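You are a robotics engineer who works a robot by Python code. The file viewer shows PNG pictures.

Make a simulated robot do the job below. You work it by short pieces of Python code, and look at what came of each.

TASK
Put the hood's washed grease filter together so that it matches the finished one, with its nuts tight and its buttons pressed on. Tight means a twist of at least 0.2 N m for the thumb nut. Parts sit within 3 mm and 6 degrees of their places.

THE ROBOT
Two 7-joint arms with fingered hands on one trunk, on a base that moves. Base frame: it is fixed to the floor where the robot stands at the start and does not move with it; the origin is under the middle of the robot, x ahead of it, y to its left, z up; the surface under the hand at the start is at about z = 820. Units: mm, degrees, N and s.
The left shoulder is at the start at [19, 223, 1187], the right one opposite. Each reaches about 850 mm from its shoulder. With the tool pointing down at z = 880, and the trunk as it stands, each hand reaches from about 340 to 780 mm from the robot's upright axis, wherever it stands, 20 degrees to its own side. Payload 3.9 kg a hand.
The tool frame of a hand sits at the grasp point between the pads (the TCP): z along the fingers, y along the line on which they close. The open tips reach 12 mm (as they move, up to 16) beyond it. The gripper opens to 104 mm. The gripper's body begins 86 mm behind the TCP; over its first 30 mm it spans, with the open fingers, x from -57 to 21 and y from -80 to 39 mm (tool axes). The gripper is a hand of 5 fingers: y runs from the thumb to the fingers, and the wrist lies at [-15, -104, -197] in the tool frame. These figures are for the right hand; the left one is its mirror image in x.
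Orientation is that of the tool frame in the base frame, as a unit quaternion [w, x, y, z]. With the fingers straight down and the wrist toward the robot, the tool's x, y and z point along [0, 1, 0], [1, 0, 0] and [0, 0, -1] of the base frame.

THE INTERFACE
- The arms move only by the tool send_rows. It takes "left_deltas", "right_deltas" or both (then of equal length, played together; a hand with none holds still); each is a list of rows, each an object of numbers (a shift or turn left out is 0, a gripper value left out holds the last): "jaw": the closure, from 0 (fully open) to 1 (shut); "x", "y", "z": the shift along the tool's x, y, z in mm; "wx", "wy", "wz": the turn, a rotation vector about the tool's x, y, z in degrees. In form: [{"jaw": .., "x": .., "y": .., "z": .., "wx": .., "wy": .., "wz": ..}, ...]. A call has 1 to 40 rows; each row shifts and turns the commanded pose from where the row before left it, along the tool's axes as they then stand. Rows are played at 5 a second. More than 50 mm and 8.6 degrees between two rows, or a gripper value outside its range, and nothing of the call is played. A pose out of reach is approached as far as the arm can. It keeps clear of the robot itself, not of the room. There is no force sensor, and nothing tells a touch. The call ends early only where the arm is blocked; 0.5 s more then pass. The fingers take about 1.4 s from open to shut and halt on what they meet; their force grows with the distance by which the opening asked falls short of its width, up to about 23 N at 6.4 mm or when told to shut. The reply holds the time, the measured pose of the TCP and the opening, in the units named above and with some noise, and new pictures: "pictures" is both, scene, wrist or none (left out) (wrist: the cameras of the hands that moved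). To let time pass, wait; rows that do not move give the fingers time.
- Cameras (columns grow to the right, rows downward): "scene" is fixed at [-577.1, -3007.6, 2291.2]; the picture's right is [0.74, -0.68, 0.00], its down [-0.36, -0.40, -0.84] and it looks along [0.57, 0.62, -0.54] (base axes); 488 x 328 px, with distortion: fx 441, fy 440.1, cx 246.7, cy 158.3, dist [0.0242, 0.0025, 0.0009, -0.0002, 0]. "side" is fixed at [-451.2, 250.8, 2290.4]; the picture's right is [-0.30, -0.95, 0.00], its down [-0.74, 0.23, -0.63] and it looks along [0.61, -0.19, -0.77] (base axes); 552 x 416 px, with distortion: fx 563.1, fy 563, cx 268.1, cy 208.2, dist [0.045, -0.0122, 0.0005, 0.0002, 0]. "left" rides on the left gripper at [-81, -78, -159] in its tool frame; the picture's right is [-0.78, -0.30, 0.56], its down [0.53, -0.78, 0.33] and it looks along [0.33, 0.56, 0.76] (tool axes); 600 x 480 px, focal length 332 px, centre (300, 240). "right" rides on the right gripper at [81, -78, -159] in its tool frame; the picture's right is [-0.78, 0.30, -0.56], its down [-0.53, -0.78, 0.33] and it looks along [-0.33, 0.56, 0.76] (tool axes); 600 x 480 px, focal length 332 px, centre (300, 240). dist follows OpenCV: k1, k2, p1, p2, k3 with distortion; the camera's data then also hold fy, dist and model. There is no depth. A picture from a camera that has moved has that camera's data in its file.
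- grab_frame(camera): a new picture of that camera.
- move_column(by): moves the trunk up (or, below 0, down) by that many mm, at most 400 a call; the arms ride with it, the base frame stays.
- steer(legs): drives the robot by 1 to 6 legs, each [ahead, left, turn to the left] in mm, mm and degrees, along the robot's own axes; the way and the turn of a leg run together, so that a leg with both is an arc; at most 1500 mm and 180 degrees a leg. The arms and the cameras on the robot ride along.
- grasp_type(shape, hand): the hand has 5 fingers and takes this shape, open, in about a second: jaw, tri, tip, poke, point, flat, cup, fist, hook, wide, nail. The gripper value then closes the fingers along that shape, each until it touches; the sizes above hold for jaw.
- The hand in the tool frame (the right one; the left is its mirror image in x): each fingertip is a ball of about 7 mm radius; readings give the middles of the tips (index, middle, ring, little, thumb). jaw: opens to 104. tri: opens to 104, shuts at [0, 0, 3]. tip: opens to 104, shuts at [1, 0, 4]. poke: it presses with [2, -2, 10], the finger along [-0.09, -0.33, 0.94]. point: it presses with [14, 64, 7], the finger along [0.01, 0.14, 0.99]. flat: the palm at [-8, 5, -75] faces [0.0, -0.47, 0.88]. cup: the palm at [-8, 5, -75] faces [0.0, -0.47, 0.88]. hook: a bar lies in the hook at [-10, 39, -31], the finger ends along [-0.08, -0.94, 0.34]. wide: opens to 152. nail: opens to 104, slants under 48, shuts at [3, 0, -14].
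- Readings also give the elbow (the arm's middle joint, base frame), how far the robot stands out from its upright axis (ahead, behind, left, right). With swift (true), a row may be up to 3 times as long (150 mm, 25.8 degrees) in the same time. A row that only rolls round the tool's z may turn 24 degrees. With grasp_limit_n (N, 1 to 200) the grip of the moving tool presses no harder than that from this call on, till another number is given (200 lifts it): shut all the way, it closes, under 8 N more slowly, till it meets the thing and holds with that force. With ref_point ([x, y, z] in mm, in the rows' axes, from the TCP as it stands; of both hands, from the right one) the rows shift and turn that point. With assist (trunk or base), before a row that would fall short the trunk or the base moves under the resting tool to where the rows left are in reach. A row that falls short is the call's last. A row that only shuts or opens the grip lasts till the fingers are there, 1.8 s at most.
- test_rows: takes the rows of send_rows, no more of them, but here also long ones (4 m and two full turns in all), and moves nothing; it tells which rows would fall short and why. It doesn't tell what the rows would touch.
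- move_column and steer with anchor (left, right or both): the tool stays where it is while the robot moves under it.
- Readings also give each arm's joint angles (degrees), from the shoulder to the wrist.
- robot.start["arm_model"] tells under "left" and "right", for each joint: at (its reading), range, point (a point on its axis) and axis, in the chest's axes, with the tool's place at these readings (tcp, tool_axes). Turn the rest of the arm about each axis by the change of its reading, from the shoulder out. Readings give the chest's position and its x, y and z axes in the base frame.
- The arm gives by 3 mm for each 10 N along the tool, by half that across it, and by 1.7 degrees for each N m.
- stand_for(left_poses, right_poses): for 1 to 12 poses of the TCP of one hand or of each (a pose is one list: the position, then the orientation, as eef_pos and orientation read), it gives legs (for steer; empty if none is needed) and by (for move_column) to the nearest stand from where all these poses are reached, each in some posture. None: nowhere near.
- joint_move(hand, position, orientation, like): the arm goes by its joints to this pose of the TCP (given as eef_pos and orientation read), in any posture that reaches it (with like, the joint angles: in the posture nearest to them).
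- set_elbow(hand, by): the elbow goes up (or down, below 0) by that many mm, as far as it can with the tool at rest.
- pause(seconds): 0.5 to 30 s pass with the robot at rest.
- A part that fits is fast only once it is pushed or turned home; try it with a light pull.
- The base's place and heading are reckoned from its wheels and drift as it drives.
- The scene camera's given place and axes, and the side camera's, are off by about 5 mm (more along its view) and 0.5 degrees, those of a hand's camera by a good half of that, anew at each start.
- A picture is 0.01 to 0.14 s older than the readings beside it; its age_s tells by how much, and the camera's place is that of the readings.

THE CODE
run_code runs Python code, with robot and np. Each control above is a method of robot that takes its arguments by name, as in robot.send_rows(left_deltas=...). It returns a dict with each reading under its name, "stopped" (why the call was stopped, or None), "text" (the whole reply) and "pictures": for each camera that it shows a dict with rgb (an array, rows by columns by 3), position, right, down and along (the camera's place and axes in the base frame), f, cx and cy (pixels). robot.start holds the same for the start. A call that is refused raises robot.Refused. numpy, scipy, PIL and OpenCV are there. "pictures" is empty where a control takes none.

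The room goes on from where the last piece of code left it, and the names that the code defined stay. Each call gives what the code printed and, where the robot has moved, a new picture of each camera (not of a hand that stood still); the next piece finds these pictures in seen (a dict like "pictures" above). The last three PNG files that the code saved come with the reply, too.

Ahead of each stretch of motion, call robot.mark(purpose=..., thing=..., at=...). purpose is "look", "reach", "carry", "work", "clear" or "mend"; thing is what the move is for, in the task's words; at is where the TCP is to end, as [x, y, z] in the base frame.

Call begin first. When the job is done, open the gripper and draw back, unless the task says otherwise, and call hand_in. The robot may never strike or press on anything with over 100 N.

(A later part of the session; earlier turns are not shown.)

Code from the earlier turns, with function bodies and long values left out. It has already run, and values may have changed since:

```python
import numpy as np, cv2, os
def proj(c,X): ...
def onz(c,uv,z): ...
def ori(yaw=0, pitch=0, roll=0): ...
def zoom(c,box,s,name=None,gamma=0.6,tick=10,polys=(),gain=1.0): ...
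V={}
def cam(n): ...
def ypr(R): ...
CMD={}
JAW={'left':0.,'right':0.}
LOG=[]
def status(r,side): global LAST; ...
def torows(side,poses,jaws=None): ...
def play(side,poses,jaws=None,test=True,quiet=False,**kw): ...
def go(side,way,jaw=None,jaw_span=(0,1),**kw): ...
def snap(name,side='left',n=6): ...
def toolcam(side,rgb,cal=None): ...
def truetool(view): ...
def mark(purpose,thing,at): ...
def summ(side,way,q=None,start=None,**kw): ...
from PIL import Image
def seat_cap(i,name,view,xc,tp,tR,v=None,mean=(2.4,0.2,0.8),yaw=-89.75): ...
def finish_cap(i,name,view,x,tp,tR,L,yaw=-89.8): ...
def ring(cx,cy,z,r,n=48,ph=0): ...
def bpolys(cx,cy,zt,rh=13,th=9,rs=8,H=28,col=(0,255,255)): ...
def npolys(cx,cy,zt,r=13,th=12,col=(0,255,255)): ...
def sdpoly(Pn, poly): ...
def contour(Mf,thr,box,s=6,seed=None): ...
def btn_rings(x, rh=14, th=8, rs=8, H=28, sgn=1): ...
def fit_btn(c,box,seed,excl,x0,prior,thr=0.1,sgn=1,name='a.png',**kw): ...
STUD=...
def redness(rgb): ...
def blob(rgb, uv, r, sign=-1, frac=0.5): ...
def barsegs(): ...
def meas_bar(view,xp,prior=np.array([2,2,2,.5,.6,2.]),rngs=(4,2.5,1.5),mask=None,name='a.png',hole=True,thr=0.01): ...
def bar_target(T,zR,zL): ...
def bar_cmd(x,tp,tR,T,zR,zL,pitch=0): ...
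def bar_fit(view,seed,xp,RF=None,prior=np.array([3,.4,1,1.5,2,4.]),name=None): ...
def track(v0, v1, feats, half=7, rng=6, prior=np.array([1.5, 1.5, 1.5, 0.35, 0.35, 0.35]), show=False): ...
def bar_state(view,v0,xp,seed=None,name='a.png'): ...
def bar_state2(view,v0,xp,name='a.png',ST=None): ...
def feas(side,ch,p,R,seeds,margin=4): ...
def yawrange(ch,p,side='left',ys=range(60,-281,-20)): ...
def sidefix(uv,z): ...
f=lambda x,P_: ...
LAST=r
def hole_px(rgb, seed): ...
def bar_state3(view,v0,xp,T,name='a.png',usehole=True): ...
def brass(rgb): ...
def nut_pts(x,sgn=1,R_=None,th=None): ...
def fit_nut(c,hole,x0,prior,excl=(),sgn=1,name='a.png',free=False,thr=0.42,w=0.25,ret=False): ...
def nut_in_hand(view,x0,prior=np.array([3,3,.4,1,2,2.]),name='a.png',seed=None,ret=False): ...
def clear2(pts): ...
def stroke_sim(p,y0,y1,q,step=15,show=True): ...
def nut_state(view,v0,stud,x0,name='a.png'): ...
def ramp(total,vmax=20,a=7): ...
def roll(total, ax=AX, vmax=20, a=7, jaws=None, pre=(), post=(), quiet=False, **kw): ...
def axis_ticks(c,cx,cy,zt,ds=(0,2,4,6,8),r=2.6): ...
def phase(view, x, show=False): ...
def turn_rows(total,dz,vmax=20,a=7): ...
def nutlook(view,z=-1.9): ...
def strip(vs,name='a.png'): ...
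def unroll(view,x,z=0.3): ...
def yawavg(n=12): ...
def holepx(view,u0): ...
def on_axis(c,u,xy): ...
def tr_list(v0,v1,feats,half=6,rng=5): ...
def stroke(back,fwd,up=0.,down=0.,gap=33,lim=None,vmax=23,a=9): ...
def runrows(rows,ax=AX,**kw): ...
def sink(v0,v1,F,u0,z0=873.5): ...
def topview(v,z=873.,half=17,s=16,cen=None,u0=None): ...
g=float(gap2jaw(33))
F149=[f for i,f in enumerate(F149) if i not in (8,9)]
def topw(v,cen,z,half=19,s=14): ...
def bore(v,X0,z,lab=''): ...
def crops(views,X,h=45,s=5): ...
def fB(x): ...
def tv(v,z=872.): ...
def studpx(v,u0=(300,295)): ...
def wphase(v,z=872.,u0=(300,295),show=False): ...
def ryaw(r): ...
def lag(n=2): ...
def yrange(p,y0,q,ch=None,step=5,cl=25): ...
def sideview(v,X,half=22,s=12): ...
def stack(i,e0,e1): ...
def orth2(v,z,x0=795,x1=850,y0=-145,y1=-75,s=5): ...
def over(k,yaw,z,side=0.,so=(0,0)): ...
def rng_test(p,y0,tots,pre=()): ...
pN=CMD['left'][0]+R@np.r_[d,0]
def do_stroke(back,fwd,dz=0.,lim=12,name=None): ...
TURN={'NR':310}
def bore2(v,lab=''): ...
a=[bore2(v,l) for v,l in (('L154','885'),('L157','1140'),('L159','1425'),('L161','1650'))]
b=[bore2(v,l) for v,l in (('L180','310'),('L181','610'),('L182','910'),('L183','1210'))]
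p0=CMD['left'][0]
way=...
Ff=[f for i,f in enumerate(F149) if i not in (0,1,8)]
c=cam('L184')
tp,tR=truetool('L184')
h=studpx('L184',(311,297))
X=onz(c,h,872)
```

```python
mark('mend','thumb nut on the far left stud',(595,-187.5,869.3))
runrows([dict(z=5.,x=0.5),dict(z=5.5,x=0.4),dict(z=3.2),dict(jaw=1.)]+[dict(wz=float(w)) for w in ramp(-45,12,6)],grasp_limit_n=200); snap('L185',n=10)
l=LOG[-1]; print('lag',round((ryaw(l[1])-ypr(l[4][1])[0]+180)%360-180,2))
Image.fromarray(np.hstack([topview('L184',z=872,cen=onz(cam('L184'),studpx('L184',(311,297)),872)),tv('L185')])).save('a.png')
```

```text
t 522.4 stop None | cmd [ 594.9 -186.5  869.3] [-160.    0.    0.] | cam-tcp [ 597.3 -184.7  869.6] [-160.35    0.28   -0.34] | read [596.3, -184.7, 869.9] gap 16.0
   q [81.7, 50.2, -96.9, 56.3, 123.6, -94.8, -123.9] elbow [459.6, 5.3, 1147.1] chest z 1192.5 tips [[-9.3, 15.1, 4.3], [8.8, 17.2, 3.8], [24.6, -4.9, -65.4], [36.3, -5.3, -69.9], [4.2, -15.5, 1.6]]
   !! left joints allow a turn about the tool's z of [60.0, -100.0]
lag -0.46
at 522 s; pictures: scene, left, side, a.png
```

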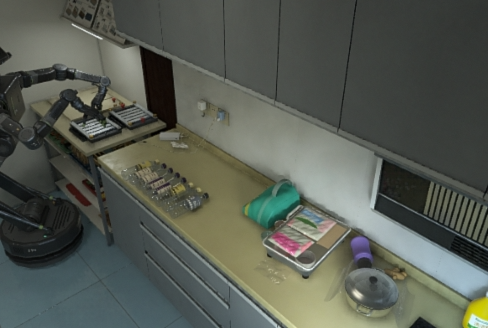

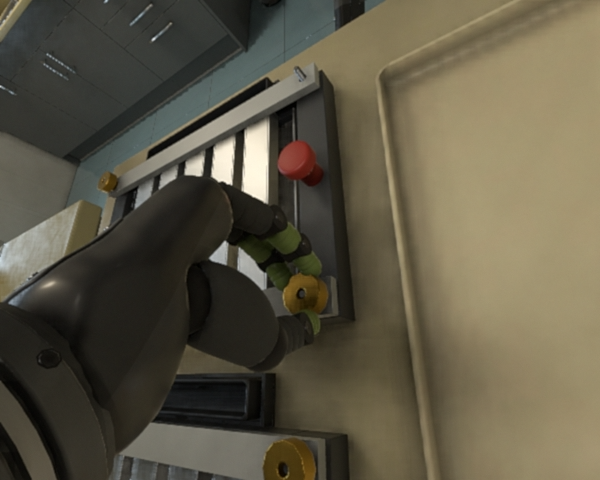

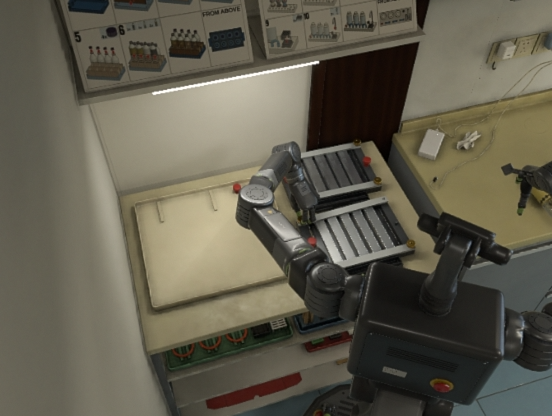

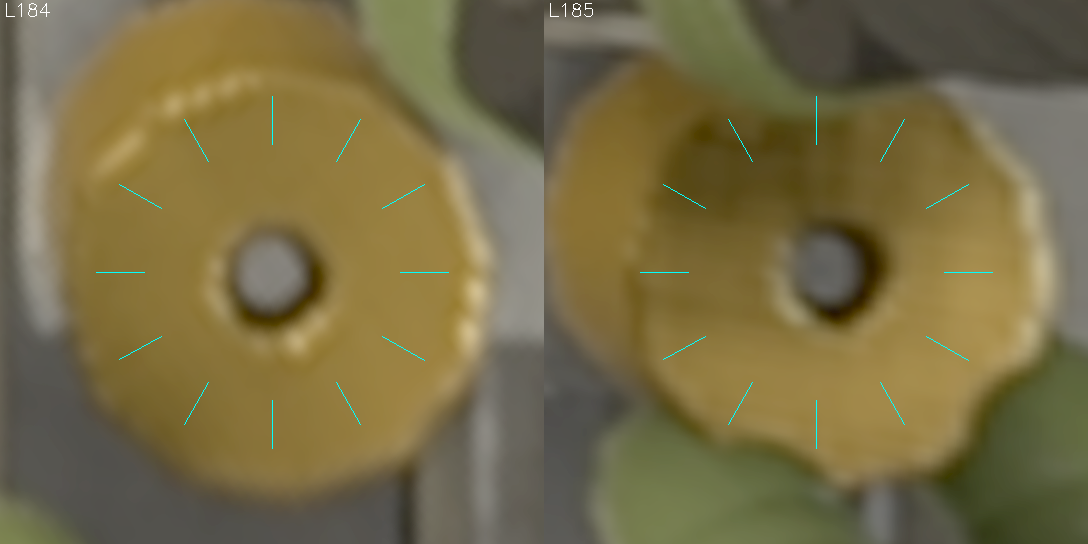

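```python
runrows([dict(wz=float(w)) for w in ramp(-60,15,8)]); snap('L186',n=10)
th=LAST['left_fingertips'][4]; dz=LAST['left_eef_pos'][2]-CMD['left'][0][2]
if abs(th[0])<4.5 and abs(dz)<3:
    runrows([dict(wz=float(w)) for w in ramp(-150,23,8.4)]); snap('L187',n=10)
ims=[]
for v in ['L168','L186']:
    im=np.clip(sideview(v,np.array([593.8,-478,862]),half=36,s=6),0,255); ims.append((255*(im/255)**0.6).astype(np.uint8))
Image.fromarray(np.hstack(ims)).save('a.png')
```

```text
t 523.9 stop None | cmd [ 593.6 -185.7  869.3] [-100.    0.    0.] | cam-tcp [ 595.3 -183.9  869.5] [-99.98   0.19   0.22] | read [596.1, -184.5, 870.3] gap 15.4
   q [82.3, 70.8, -98.9, 83.8, 125.2, -53.6, -70.7] elbow [413.6, 113.1, 1160.6] chest z 1186.7 tips [[-8.5, 16.4, 4.1], [9.1, 15.7, 3.6], [25.5, -4.5, -64.6], [36.3, -5.3, -69.9], [-2.7, -16.5, 2.9]]
   !! left joints allow a turn about the tool's z of [120.0, -40.0]
t 526.4 stop None | cmd [ 592.9 -188.6  869.3] [50.  0.  0.] | cam-tcp [ 592.2 -188.7  870.7] [49.64 -0.22 -0.31] | read [593.5, -188.0, 868.9] gap 15.8
   q [81.9, 54.8, -98.1, 102.2, 53.1, -100.8, 132.9] elbow [454.2, 30.3, 1146.8] chest z 1184.6 tips [[-10.3, 15.4, 3.9], [9.2, 16.7, 3.7], [25.5, -4.5, -64.6], [36.3, -5.3, -69.9], [2.5, -16.7, 3.1]]
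   !! left joints allow a turn about the tool's z of [100.0, -60.0]
at 526 s; pictures: scene, left, side, a.png
```

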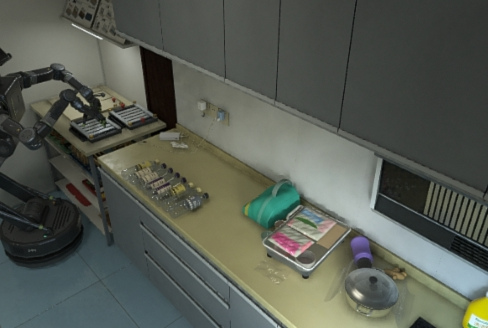

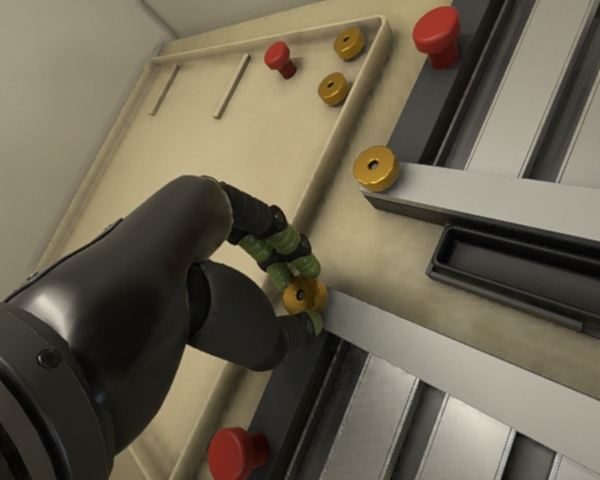

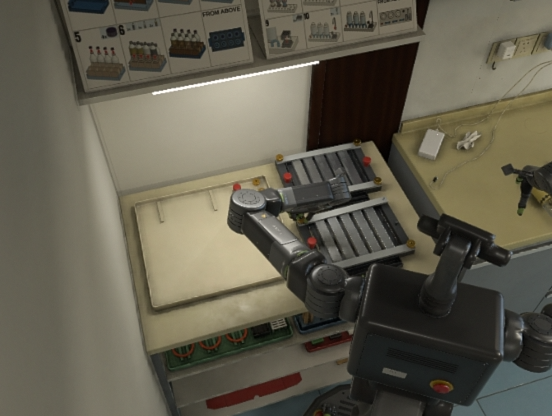

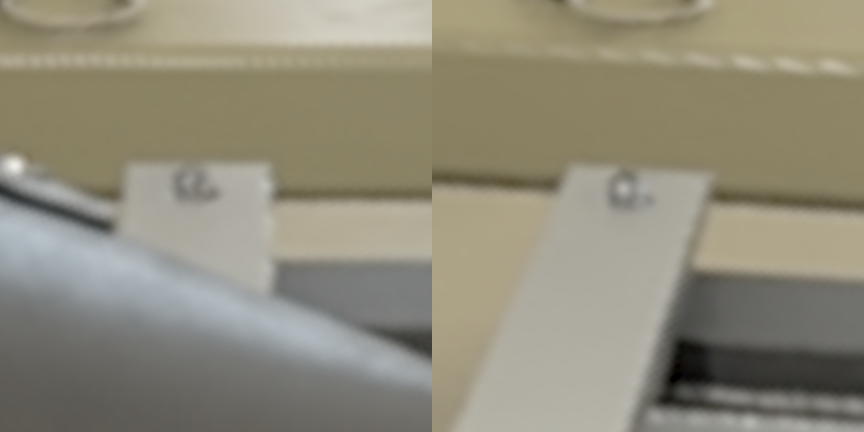

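```python
mark('mend','thumb nut on the far left stud',(595,-187.5,871))
ok=do_stroke(-255,-255,1.0,lim=12,name='L188')
if ok or abs(LAST['left_eef_pos'][2]-CMD['left'][0][2])<3:
    do_stroke(-255,-105,0.7,lim=12,name='L189')
    ims=[]
    for v in ['L142','L186','L189']:
        im=np.clip(sideview(v,np.array([593.8,-478,862]),half=36,s=6),0,255); ims.append((255*(im/255)**0.6).astype(np.uint8))
    Image.fromarray(np.hstack(ims)).save('a.png')
```

```text
t 535.3 stop None | cmd [ 592.9 -188.6  870.3] [50.  0.  0.] | cam-tcp [ 593.5 -188.5  872.6] [49.43 -0.19 -0.36] | read [592.6, -186.8, 871.4] gap 19.0
   q [85.2, 54.6, -102.7, 102.3, 54.7, -98.9, 134.1] elbow [454.4, 29.7, 1159.1] chest z 1187.4 tips [[-9.0, 15.6, 4.1], [8.3, 17.0, 4.2], [25.4, -5.6, -65.5], [37.1, -5.9, -71.1], [2.2, -16.9, 3.5]]
   !! left joints allow a turn about the tool's z of [100.0, -60.0]
   off [0.2 1.  1.7] thumb [2.2, -16.9, 3.5] lag -0.71
   hole [300.6 295.4]
t 542.4 stop None | cmd [ 593.6 -185.7  871. ] [-100.    0.    0.] | cam-tcp [ 595.1 -183.9  870.8] [-1.0007e+02  9.0000e-02  3.4000e-01] | read [595.0, -185.7, 871.3] gap 19.6
   q [85.5, 70.7, -102.9, 83.9, 126.8, -52.9, -71.5] elbow [413.5, 109.4, 1167.3] chest z 1187.2 tips [[-9.4, 15.8, 4.1], [9.1, 16.2, 3.6], [25.4, -5.6, -65.5], [37.1, -5.9, -71.1], [-0.1, -16.4, 2.8]]
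   !! left joints allow a turn about the tool's z of [120.0, -30.0]
   off [1.5 0.9 0. ] thumb [-0.1, -16.4, 2.8] lag -0.1
   hole [302.9 294.4]
at 542 s; pictures: scene, left, side, a.png
```

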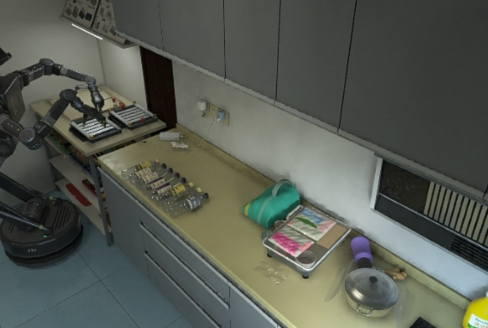

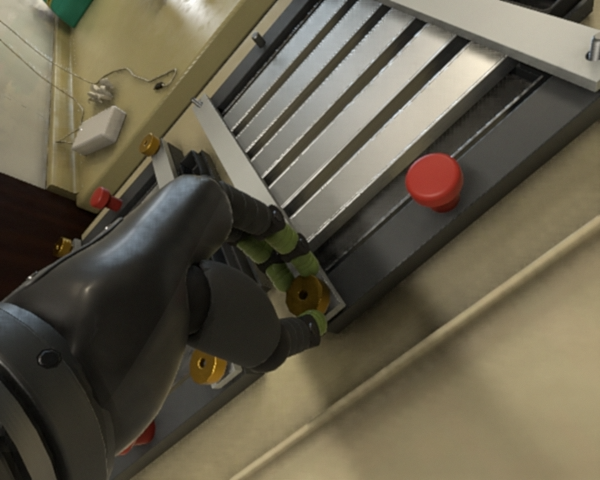

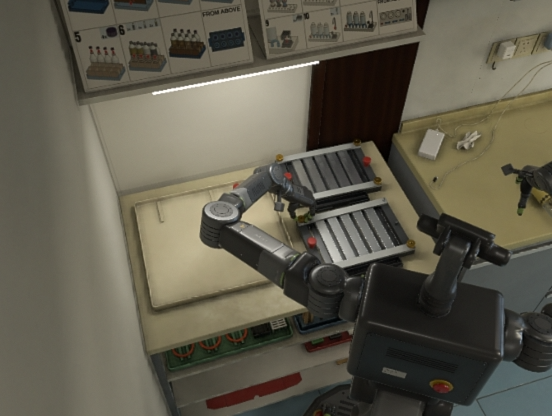

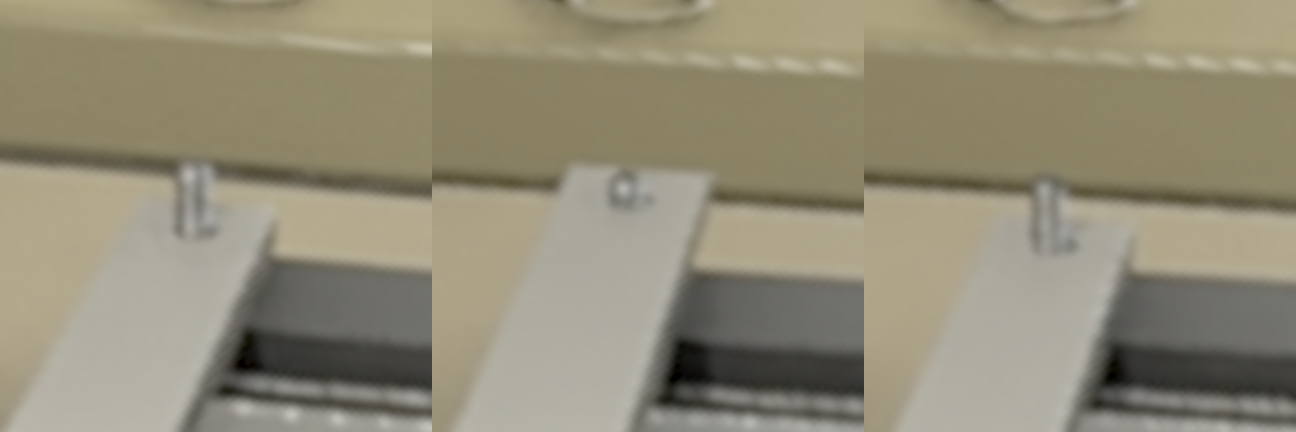

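```python
p0=CMD['left'][0]
way=[(p0+[0,0,18],ori(-93)),((640,-160,903),ori(-60)),((745,-110,895),ori(-10)),((763.8,-106.1,876),ori(0)),((763.8,-106.1,860),ori(0))]
summ('left',way,wmax=8.4,blend=25)
mark('clear','thumb nut on the far left stud',p0+[0,0,18])
runrows([dict(jaw=g)])
mark('reach','third thumb nut',(763.8,-106.1,841))
go('left',way,wmax=8.4,blend=25); snap('L190',n=8)
c=cam('L190'); tp,tR=truetool('L190'); h=holepx('L190',proj(c,np.array([[768.5,-104.5,843.3]]))[0]); X=onz(c,h,tp[2]-17.5); print(h,X.round(1),(tR.T@(X-tp)).round(1))
zoom(c,(230,180,430,360),6,'a.png',gamma=0.65,tick=10);
```

```text
rows 15 max y 140.0 end [ 436.   75. 1176.] clear wall,table,chest [170. 142. 190.] jm 33.0 err 0.0 [  91.   63. -114.   72.   62.  -42.   62.]
t 544.0 stop None | cmd [ 593.6 -185.7  871. ] [-100.    0.    0.] | cam-tcp [ 595.7 -184.   871.5] [-100.42    0.14    0.52] | read [594.2, -185.6, 870.2] gap 32.7
   q [85.4, 70.5, -102.9, 83.8, 126.9, -53.0, -71.9] elbow [416.4, 108.8, 1170.0] chest z 1187.2 tips [[-8.9, 23.7, 3.8], [9.1, 24.9, 3.9], [25.2, -7.9, -56.3], [35.4, -8.4, -62.0], [-0.1, -24.6, 3.3]]
   !! left joints allow a turn about the tool's z of [120.0, -30.0]
t 547.5 stop None | cmd [ 763.8 -106.1  860. ] [0. 0. 0.] | cam-tcp [ 764.8 -106.4  861.2] [-0.12 -0.02 -0.15] | read [764.0, -105.6, 860.5] gap 32.7
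   q [92.9, 63.9, -115.8, 73.3, 62.4, -42.3, 62.4] elbow [434.4, 77.9, 1177.5] chest z 1184.8 tips [[-8.9, 23.7, 3.8], [9.1, 24.9, 3.9], [25.2, -6.7, -55.5], [35.4, -8.4, -62.0], [-0.1, -24.6, 3.3]]
   !! left joints allow a turn about the tool's z of [20.0, -90.0]
[314.99880981 296.61196899] [ 768.9 -103.4  843.7] [ 3.   4.  17.5]
at 548 s; pictures: scene, left, side, a.png
```

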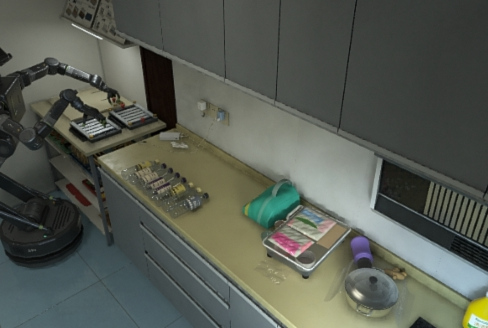

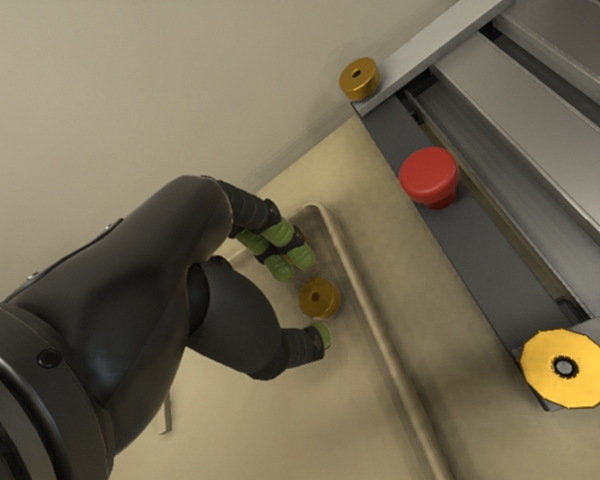

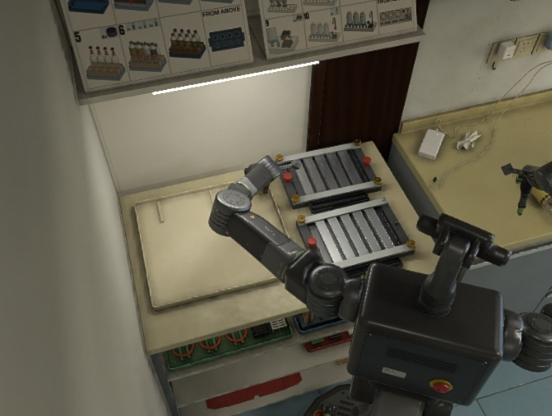

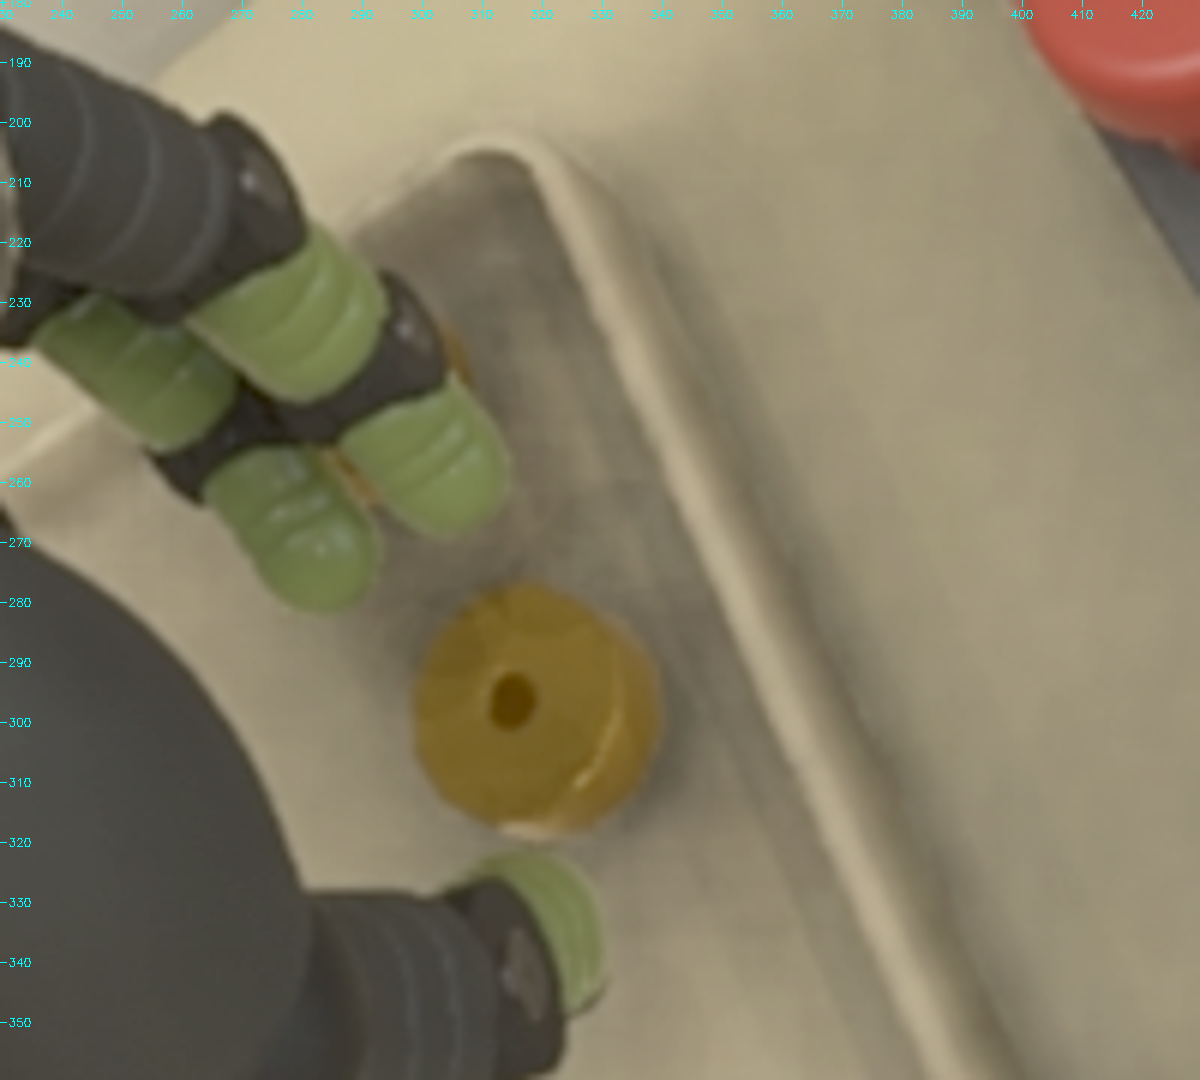

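```python
ps=[(np.array(p_),ori(0)) for p_ in [(764.6,-105.8,854),(765.3,-105.6,847),(765.3,-105.6,842.5),(765.3,-105.6,840.6)]]
rows=torows('left',ps,None)+[dict(jaw=1.)]
r=robot.send_rows(left_deltas=rows,grasp_limit_n=12); CMD['left']=ps[-1]; JAW['left']=1.; status(r,'left'); snap('L191',n=6)
h=holepx('L191',(300,294)); print(h)
if 18<r['left_finger_gap']<24 and np.linalg.norm(h-[300,293.5])<4:
    hv=over('FR',45,892,side=11,so=(-1.5,-1.5)); print(hv[0])
    way=[((764,-107,880),ori(0)),((735,-160,910),ori(5)),((620,-415,912),ori(38)),(hv[0]+[2,6,9],ori(45)),hv]
    mark('carry','third thumb nut',hv[0])
    go('left',way,wmax=8.4,blend=30); snap('L192',n=10)
    c=cam('L192'); zoom(c,(260,250,380,350),8,'a.png',gamma=0.6,tick=10,polys=[(ring(*STUD['FR'],3),(0,255,255))]);
```

```text
t 549.9 stop None | cmd [ 765.3 -105.6  840.6] [0. 0. 0.] | cam-tcp [ 766.1 -106.5  841.7] [-0.14  0.03 -0.01] | read [768.0, -105.5, 840.3] gap 20.0
   q [90.0, 62.5, -115.6, 71.0, 61.7, -39.8, 63.6] elbow [439.2, 69.9, 1168.3] chest z 1184.8 tips [[-9.1, 15.0, 3.3], [9.8, 16.9, 3.5], [24.2, -7.6, -60.1], [35.3, -7.0, -65.7], [0.0, -18.4, 3.3]]
   !! left joints allow a turn about the tool's z of [20.0, -80.0]
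[297.37692261 296.03952026]
[ 585.15822151 -474.72096321  892.        ]
t 553.9 stop None | cmd [ 585.2 -474.7  892. ] [45.  0.  0.] | cam-tcp [ 584.9 -475.9  894.5] [44.82 -0.22 -0.31] | read [585.1, -473.3, 893.8] gap 18.6
   q [87.6, 4.1, -104.1, 49.6, 65.3, -97.5, 125.1] elbow [419.8, -248.7, 1160.8] chest z 1189.2 tips [[-9.8, 11.7, 3.6], [9.0, 18.2, 3.8], [25.0, -6.0, -65.3], [36.6, -5.5, -70.0], [0.7, -17.1, 2.0]]
   !! left joints allow a turn about the tool's z of [180.0, -20.0]
at 554 s; pictures: scene, left, side, a.png
```

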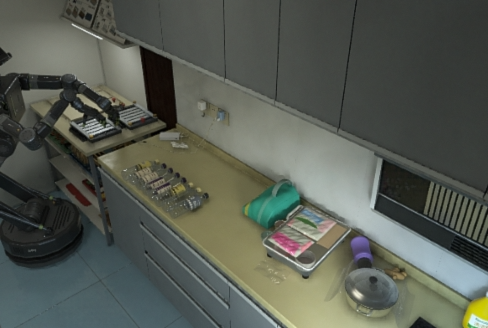

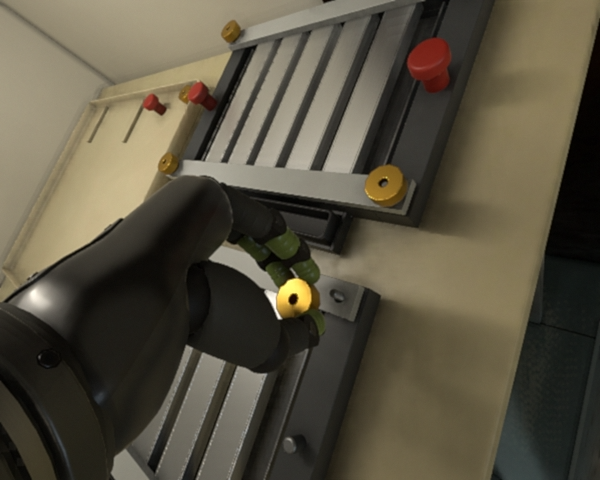

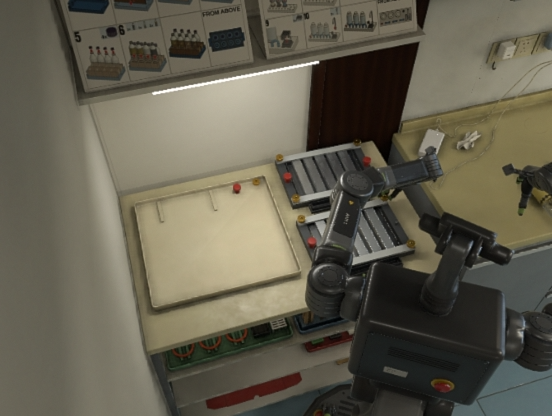

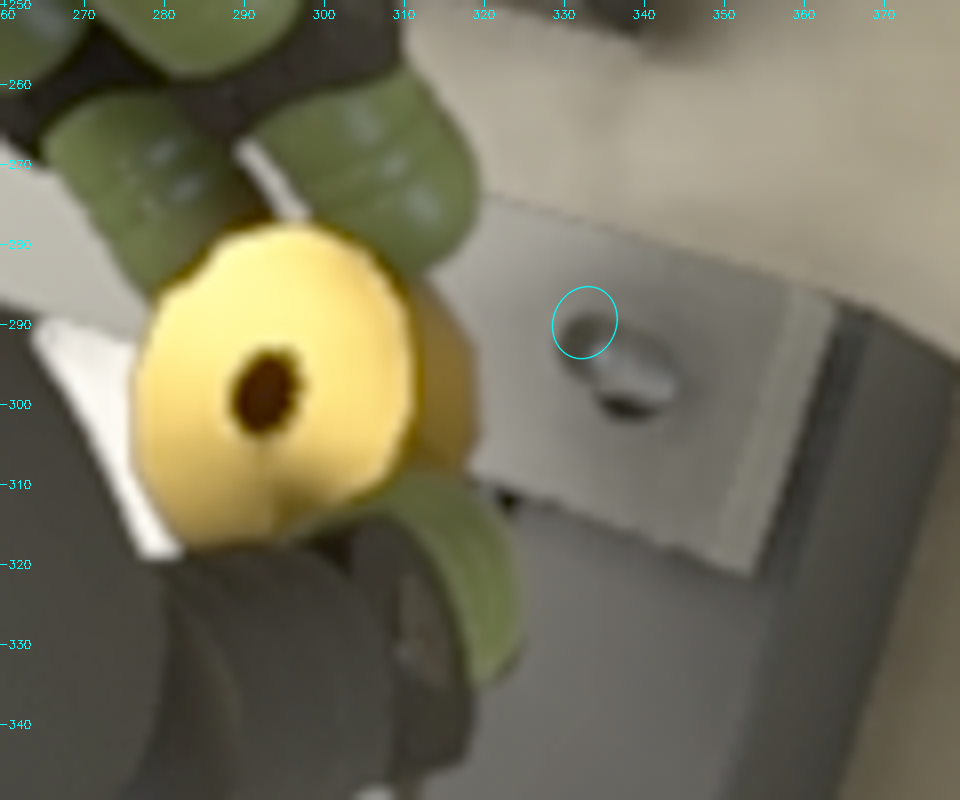

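```python
c=cam('L192'); tp,tR=truetool('L192'); tc=toolcam('left',V['L192']['rgb'])
h=holepx('L192',(293,298)); print(h, holepx('L176',(301,294)))
nt=onz(tc,h,-2.8); S=onz(c,np.array([332.6,292.6]),870.8+(tp[2]-893.6)); st_=tR.T@(S-tp); print(nt.round(2),S.round(2),st_.round(2))
x=np.r_[nt,15,0,0]
Image.fromarray(np.hstack([zoom(tc,(268,270,328,330),12,None,gamma=0.6,tick=10,polys=[(ring(nt[0],nt[1],nt[2]+z,13,48),(0,255,255)) for z in (0.4,9.8)]),zoom(c,(320,280,350,310),24,None,gamma=0.6,tick=10,polys=[(ring(*S,2.3),(0,255,255)),(ring(*S[:2],S[2]-12,3),(0,255,0))])])).save('a.png')
```

```text
[292.73171997 299.46273804] [300.81182861 294.15588379]
[ 8.3   0.25 -2.8 ] [ 592.02 -479.32  871.67] [-7.34  2.59 22.85]
at 554 s; pictures: a.png
```

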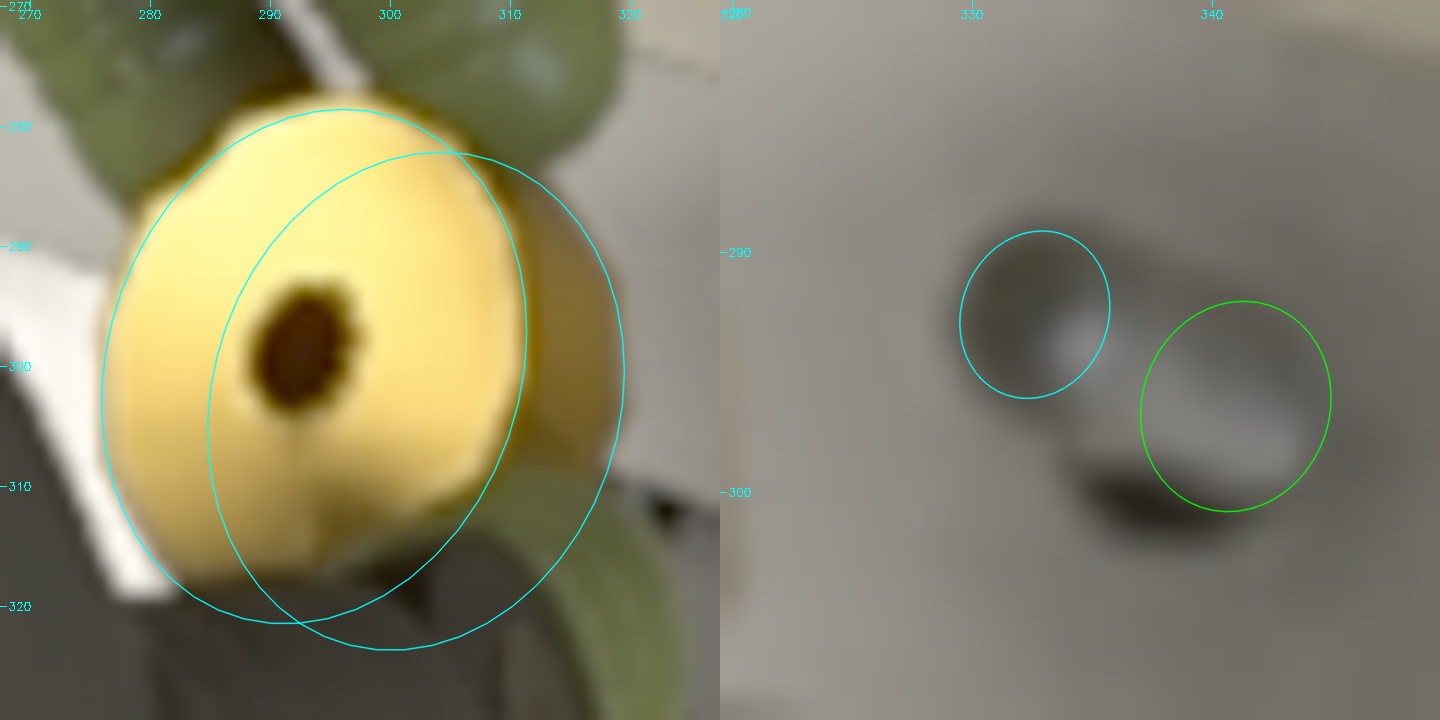

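```python
d=np.array([-14.8,3.3]); R=CMD['left'][1]; p_=CMD['left'][0]; pN=p_+R@np.r_[d,0]
mark('carry','third thumb nut',(*pN[:2],872))
ps=[(np.r_[p_[:2]+(pN-p_)[:2]*f,z],R) for f,z in ((0.5,890),(0.93,886),(1,882.5),(1,879.5),(1,876.5))]
play('left',ps); snap('L193',n=8); strip(['L192','L193'],'a.png'); print(holepx('L193',(293,298)))
```

```text
t 555.2 stop None | cmd [ 598.  -482.9  876.5] [45.  0.  0.] | cam-tcp [ 598.6 -485.9  876.7] [44.85 -0.26 -0.44] | read [597.4, -482.9, 876.6] gap 18.6
   q [85.2, 0.1, -104.3, 39.8, 64.1, -94.3, 120.7] elbow [403.1, -267.5, 1145.3] chest z 1189.2 tips [[-9.8, 11.7, 3.6], [9.0, 18.2, 3.8], [25.0, -6.0, -65.3], [36.6, -5.5, -70.0], [0.7, -17.1, 2.0]]
   !! left joints allow a turn about the tool's z of [110.0, -10.0]
[293.66387939 300.49334717]
at 555 s; pictures: scene, left, side, a.png
```

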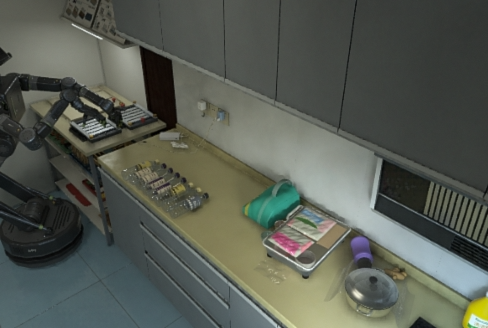

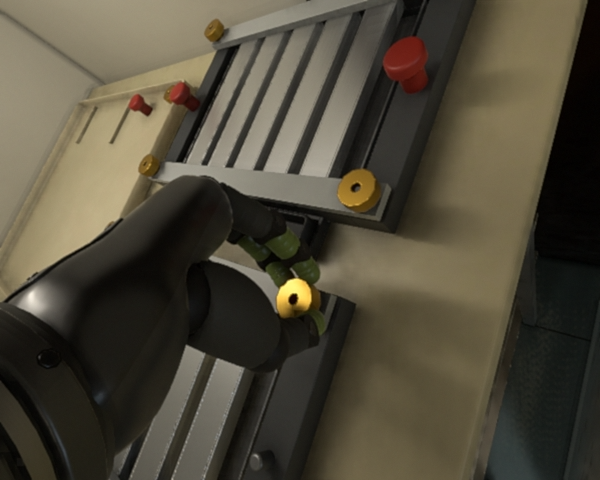

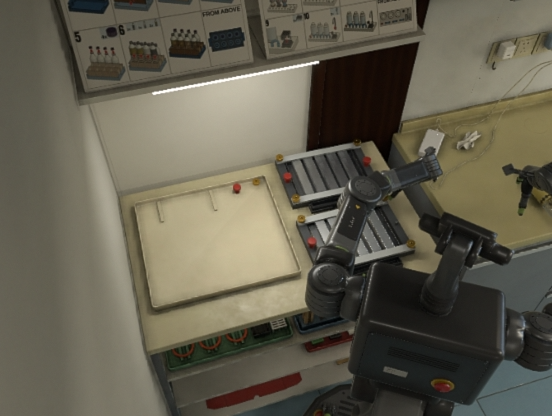

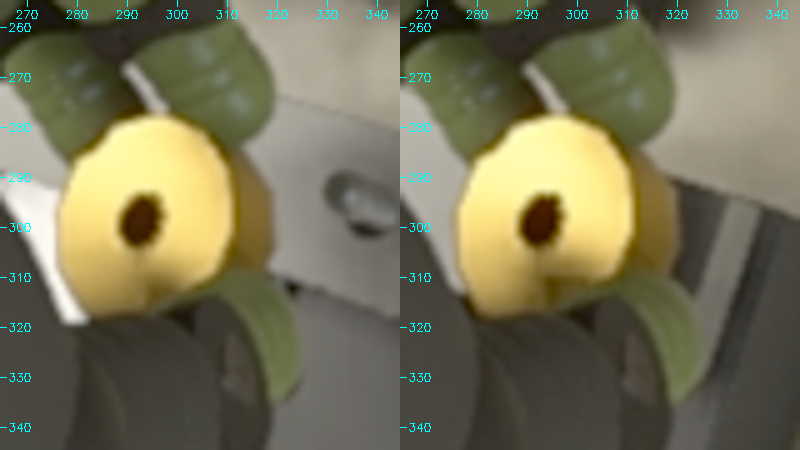

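```python
mark('work','thumb nut on the far right stud',(*pN[:2],871.5))
runrows([dict(z=3.),dict(z=2.)]); snap('L194',n=8); print(holepx('L194',(293,298)))
z_=(LOG[-1][2][2]+LAST['left_eef_pos'][2])/2; print('z',z_)
AX2=np.array([5.7,0.5,0])
for tot in (150,160,170,180):
    print(tot,robot.test_rows(left_deltas=[dict(wz=float(w)) for w in ramp(tot,23,8.4)],ref_point=[5.7,0.5,0])['text'].split('\n')[0][:200])
strip(['L193','L194'],'a.png')
```

```text
t 556.0 stop None | cmd [ 598.  -482.9  871.5] [45.  0.  0.] | cam-tcp [ 597.9 -482.7  873.7] [44.7  -0.31 -0.23] | read [598.0, -482.2, 873.0] gap 18.6
   q [84.8, -0.1, -104.3, 39.3, 63.8, -93.9, 120.7] elbow [402.2, -268.6, 1145.1] chest z 1189.3 tips [[-9.8, 11.7, 3.6], [9.3, 17.2, 2.9], [25.0, -6.0, -65.3], [36.6, -5.5, -70.0], [-0.3, -17.3, 2.0]]
   !! left joints allow a turn about the tool's z of [110.0, -10.0]
[293.33950806 301.0612793 ]
z 873.355846380951
150 every row is in reach
160 every row is in reach
170 every row is in reach
180 every row is in reach
at 556 s; pictures: scene, left, side, a.png
```

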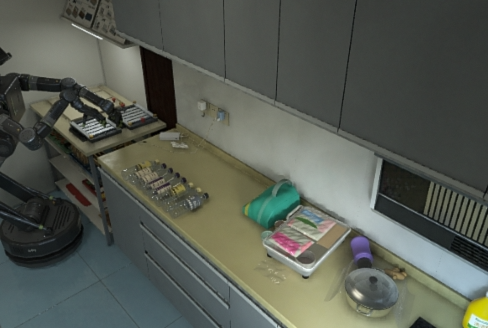

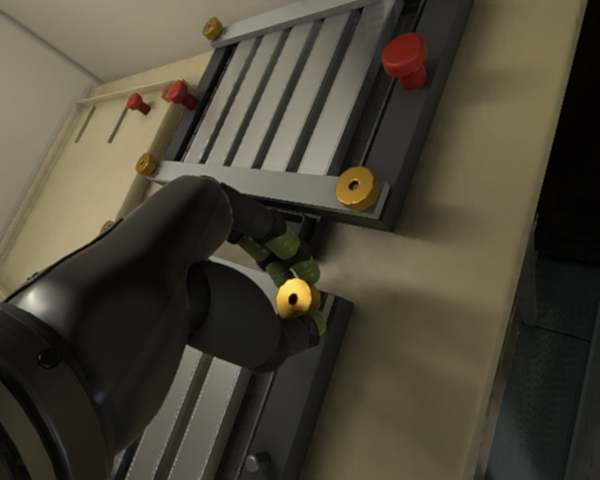

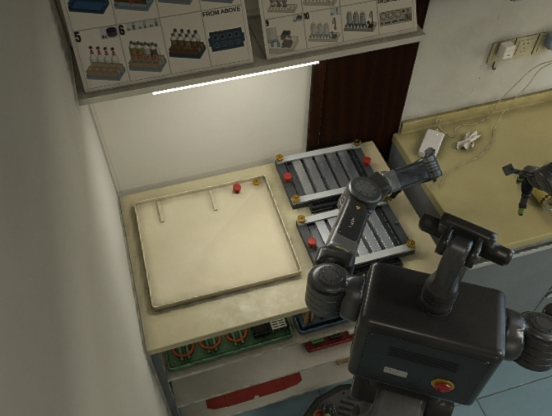

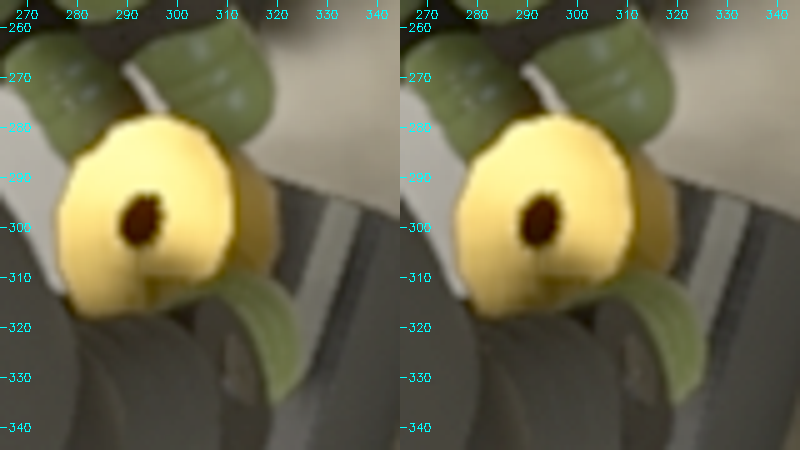

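```python
runrows([dict(wz=float(w)) for w in ramp(175,23,8.4)],ax=AX2); snap('L195',n=8); h=holepx('L195',(293,298)); print(h)
TURN['FR']=175
nt=onz(toolcam('left',None),h,-2.8); print('nut in camera tool frame',nt.round(1)); strip(['L194','L195'],'a.png')
```

```text
Traceback (most recent call last):
  File "code310", line 1, in <module>
    runrows([dict(wz=float(w)) for w in ramp(175,23,8.4)],ax=AX2); snap('L195',n=8); h=holepx('L195',(293,298)); print(h)
    ~~~~~~~^^^^^^^^^^^^^^^^^^^^^^^^^^^^^^^^^^^^^^^^^^^^^^^^^^^^^^
  File "code256", line 13, in runrows
    r=robot.send_rows(left_deltas=rows,ref_point=rp,**kw)
Refused: row 3 steps farther than a row can; nothing moved
at 556 s; pictures: scene, side
```

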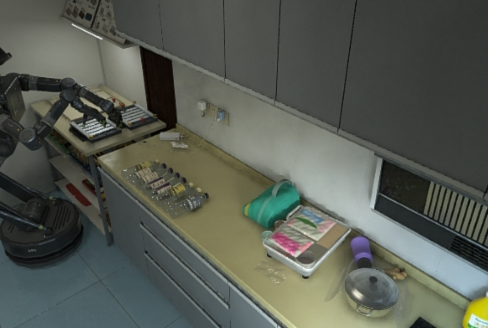

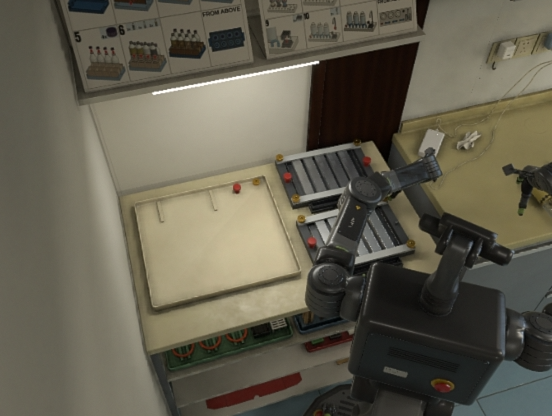

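```python
runrows([dict(wz=float(w)) for w in ramp(175,15.5,8.4)],ax=AX2); snap('L195',n=8); h=holepx('L195',(293,298)); print(h)
TURN['FR']=175
nt=onz(toolcam('left',None),h,-2.8); print('nut in camera tool frame',nt.round(1)); strip(['L194','L195'],'a.png')
```

```text
t 559.2 stop None | cmd [ 590.2 -474.4  871.5] [-130.    0.    0.] | cam-tcp [ 591.2 -473.2  872.2] [-1.3021e+02  9.0000e-02  2.0000e-01] | read [590.5, -474.5, 872.6] gap 19.1
   q [80.2, 10.5, -83.1, 19.4, 119.2, -81.3, -94.4] elbow [432.7, -216.8, 1120.6] chest z 1186.8 tips [[-9.8, 11.7, 3.6], [9.3, 17.2, 2.9], [25.0, -6.0, -65.3], [36.6, -5.5, -70.0], [-0.3, -16.8, 2.5]]
   !! left joints allow a turn about the tool's z of [0.0, -60.0]
[292.27536011 298.83981323]
nut in camera tool frame [ 8.5  0.8 -2.8]
at 559 s; pictures: scene, left, side, a.png
```

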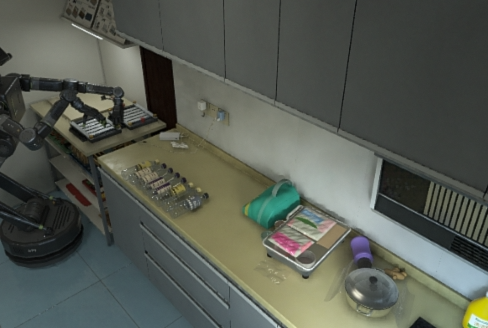

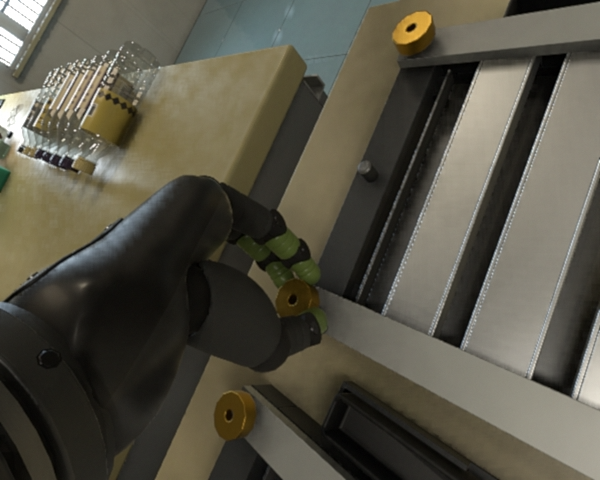

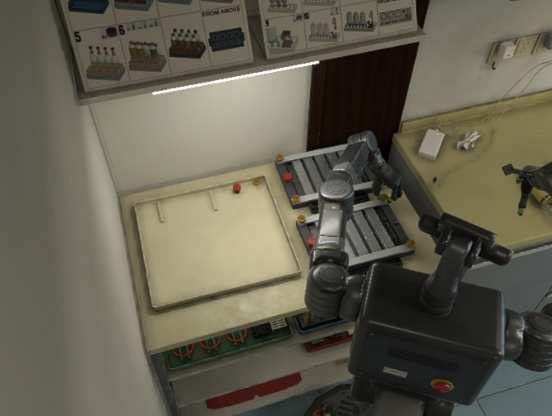

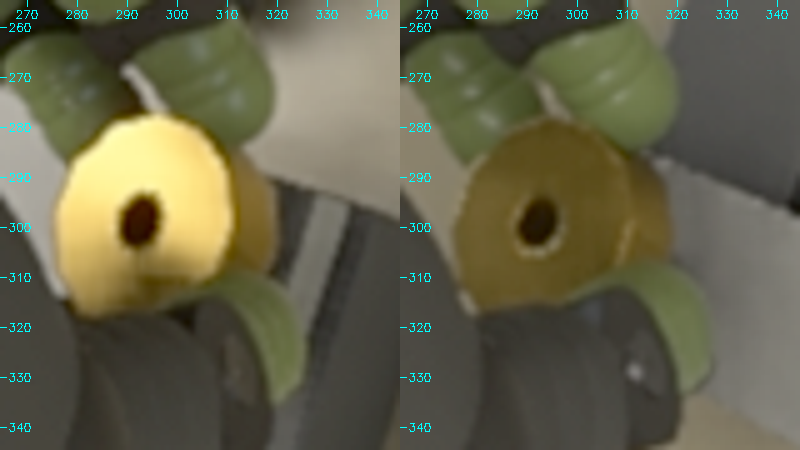

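```python
mark('work','thumb nut on the far right stud',(594,-478.5,870.5))
rows=[dict(jaw=g),dict(x=5.5,y=-0.9,z=-1.1,wz=-6.)]+[dict(wz=float(w)) for w in ramp(-169,23,11)]+[dict(jaw=1.)]+[dict(wz=float(w)) for w in ramp(170,23,8.4)]
runrows(rows,grasp_limit_n=12); TURN['FR']+=170; snap('L196',n=8); h=holepx('L196',(300,294.5)); print(h)
if np.linalg.norm(h-[300.3,294.8])<3.2:
    for i in range(3):
        ok=do_stroke(170,170,-0.35,name=f'L{197+i}'); TURN['FR']+=170
        if not ok: break
print(TURN); strip([v for v in ['L196','L197','L198','L199'] if v in V],'a.png')
```

```text
t 566.7 stop None | cmd [ 594.9 -477.2  872.6] [-125.    0.    0.] | cam-tcp [ 596.4 -476.4  873.8] [-1.2541e+02  9.0000e-02 -9.0000e-02] | read [595.5, -476.2, 871.7] gap 19.2
   q [78.4, 11.6, -75.5, 21.9, 111.7, -79.3, -88.6] elbow [436.4, -209.3, 1117.2] chest z 1187.5 tips [[-8.6, 16.0, 4.3], [9.3, 17.4, 3.8], [25.2, -4.1, -65.4], [36.7, -6.2, -70.1], [-0.3, -16.8, 3.0]]
   !! left joints allow a turn about the tool's z of [0.0, -180.0]
[299.868927   293.88348389]
t 573.7 stop None | cmd [ 594.9 -477.2  872.3] [-125.    0.    0.] | cam-tcp [ 594.4 -476.1  873. ] [-125.37   -0.37   -0.24] | read [594.1, -476.1, 872.4] gap 20.4
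   q [78.4, 11.5, -75.9, 21.5, 112.6, -79.3, -89.0] elbow [435.0, -207.6, 1119.2] chest z 1187.6 tips [[-9.2, 16.2, 4.4], [9.1, 16.8, 2.8], [25.1, -3.6, -64.9], [37.5, -5.1, -70.1], [-0.6, -17.0, 3.0]]
   !! left joints allow a turn about the tool's z of [0.0, -180.0]
   off [-0.7  1.1  0.4] thumb [-0.6, -17.0, 3.0] lag -0.27
   hole [297.7 295.1]
t 580.9 stop None | cmd [ 594.9 -477.2  871.9] [-125.    0.    0.] | cam-tcp [ 595.2 -475.9  871.5] [-1.2529e+02 -6.0000e-02  7.0000e-02] | read [594.0, -476.9, 871.1] gap 20.2
   q [78.2, 12.3, -74.8, 23.4, 111.1, -79.0, -88.0] elbow [436.3, -203.2, 1115.2] chest z 1185.6 tips [[-8.5, 17.5, 3.6], [9.1, 16.8, 2.8], [25.2, -4.0, -66.7], [36.3, -6.3, -69.2], [-0.6, -17.0, 3.0]]
   !! left joints allow a turn about the tool's z of [0.0, -180.0]
   off [-0.3  0.8 -0.6] thumb [-0.6, -17.0, 3.0] lag -0.38
   hole [299.6 293. ]
t 588.9 stop None | cmd [ 594.9 -477.2  871.6] [-125.    0.    0.] | cam-tcp [ 594.2 -475.9  872.4] [-1.2513e+02  4.4000e-01  7.0000e-02] | read [593.8, -477.6, 870.3] gap 21.2
   q [77.8, 13.0, -74.1, 25.2, 109.7, -78.5, -86.6] elbow [436.6, -200.7, 1114.5] chest z 1186.1 tips [[-8.1, 15.9, 4.0], [8.9, 17.1, 4.3], [25.2, -4.0, -66.7], [36.6, -5.5, -71.2], [0.5, -16.6, 1.6]]
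   !! left joints allow a turn about the tool's z of [0.0, -180.0]
   off [-0.9  0.5 -0.2] thumb [0.5, -16.6, 1.6] lag -0.17
   hole [299.1 294.8]
{'NR': 1210, 'FR': 855}
at 589 s; pictures: scene, left, side, a.png
```

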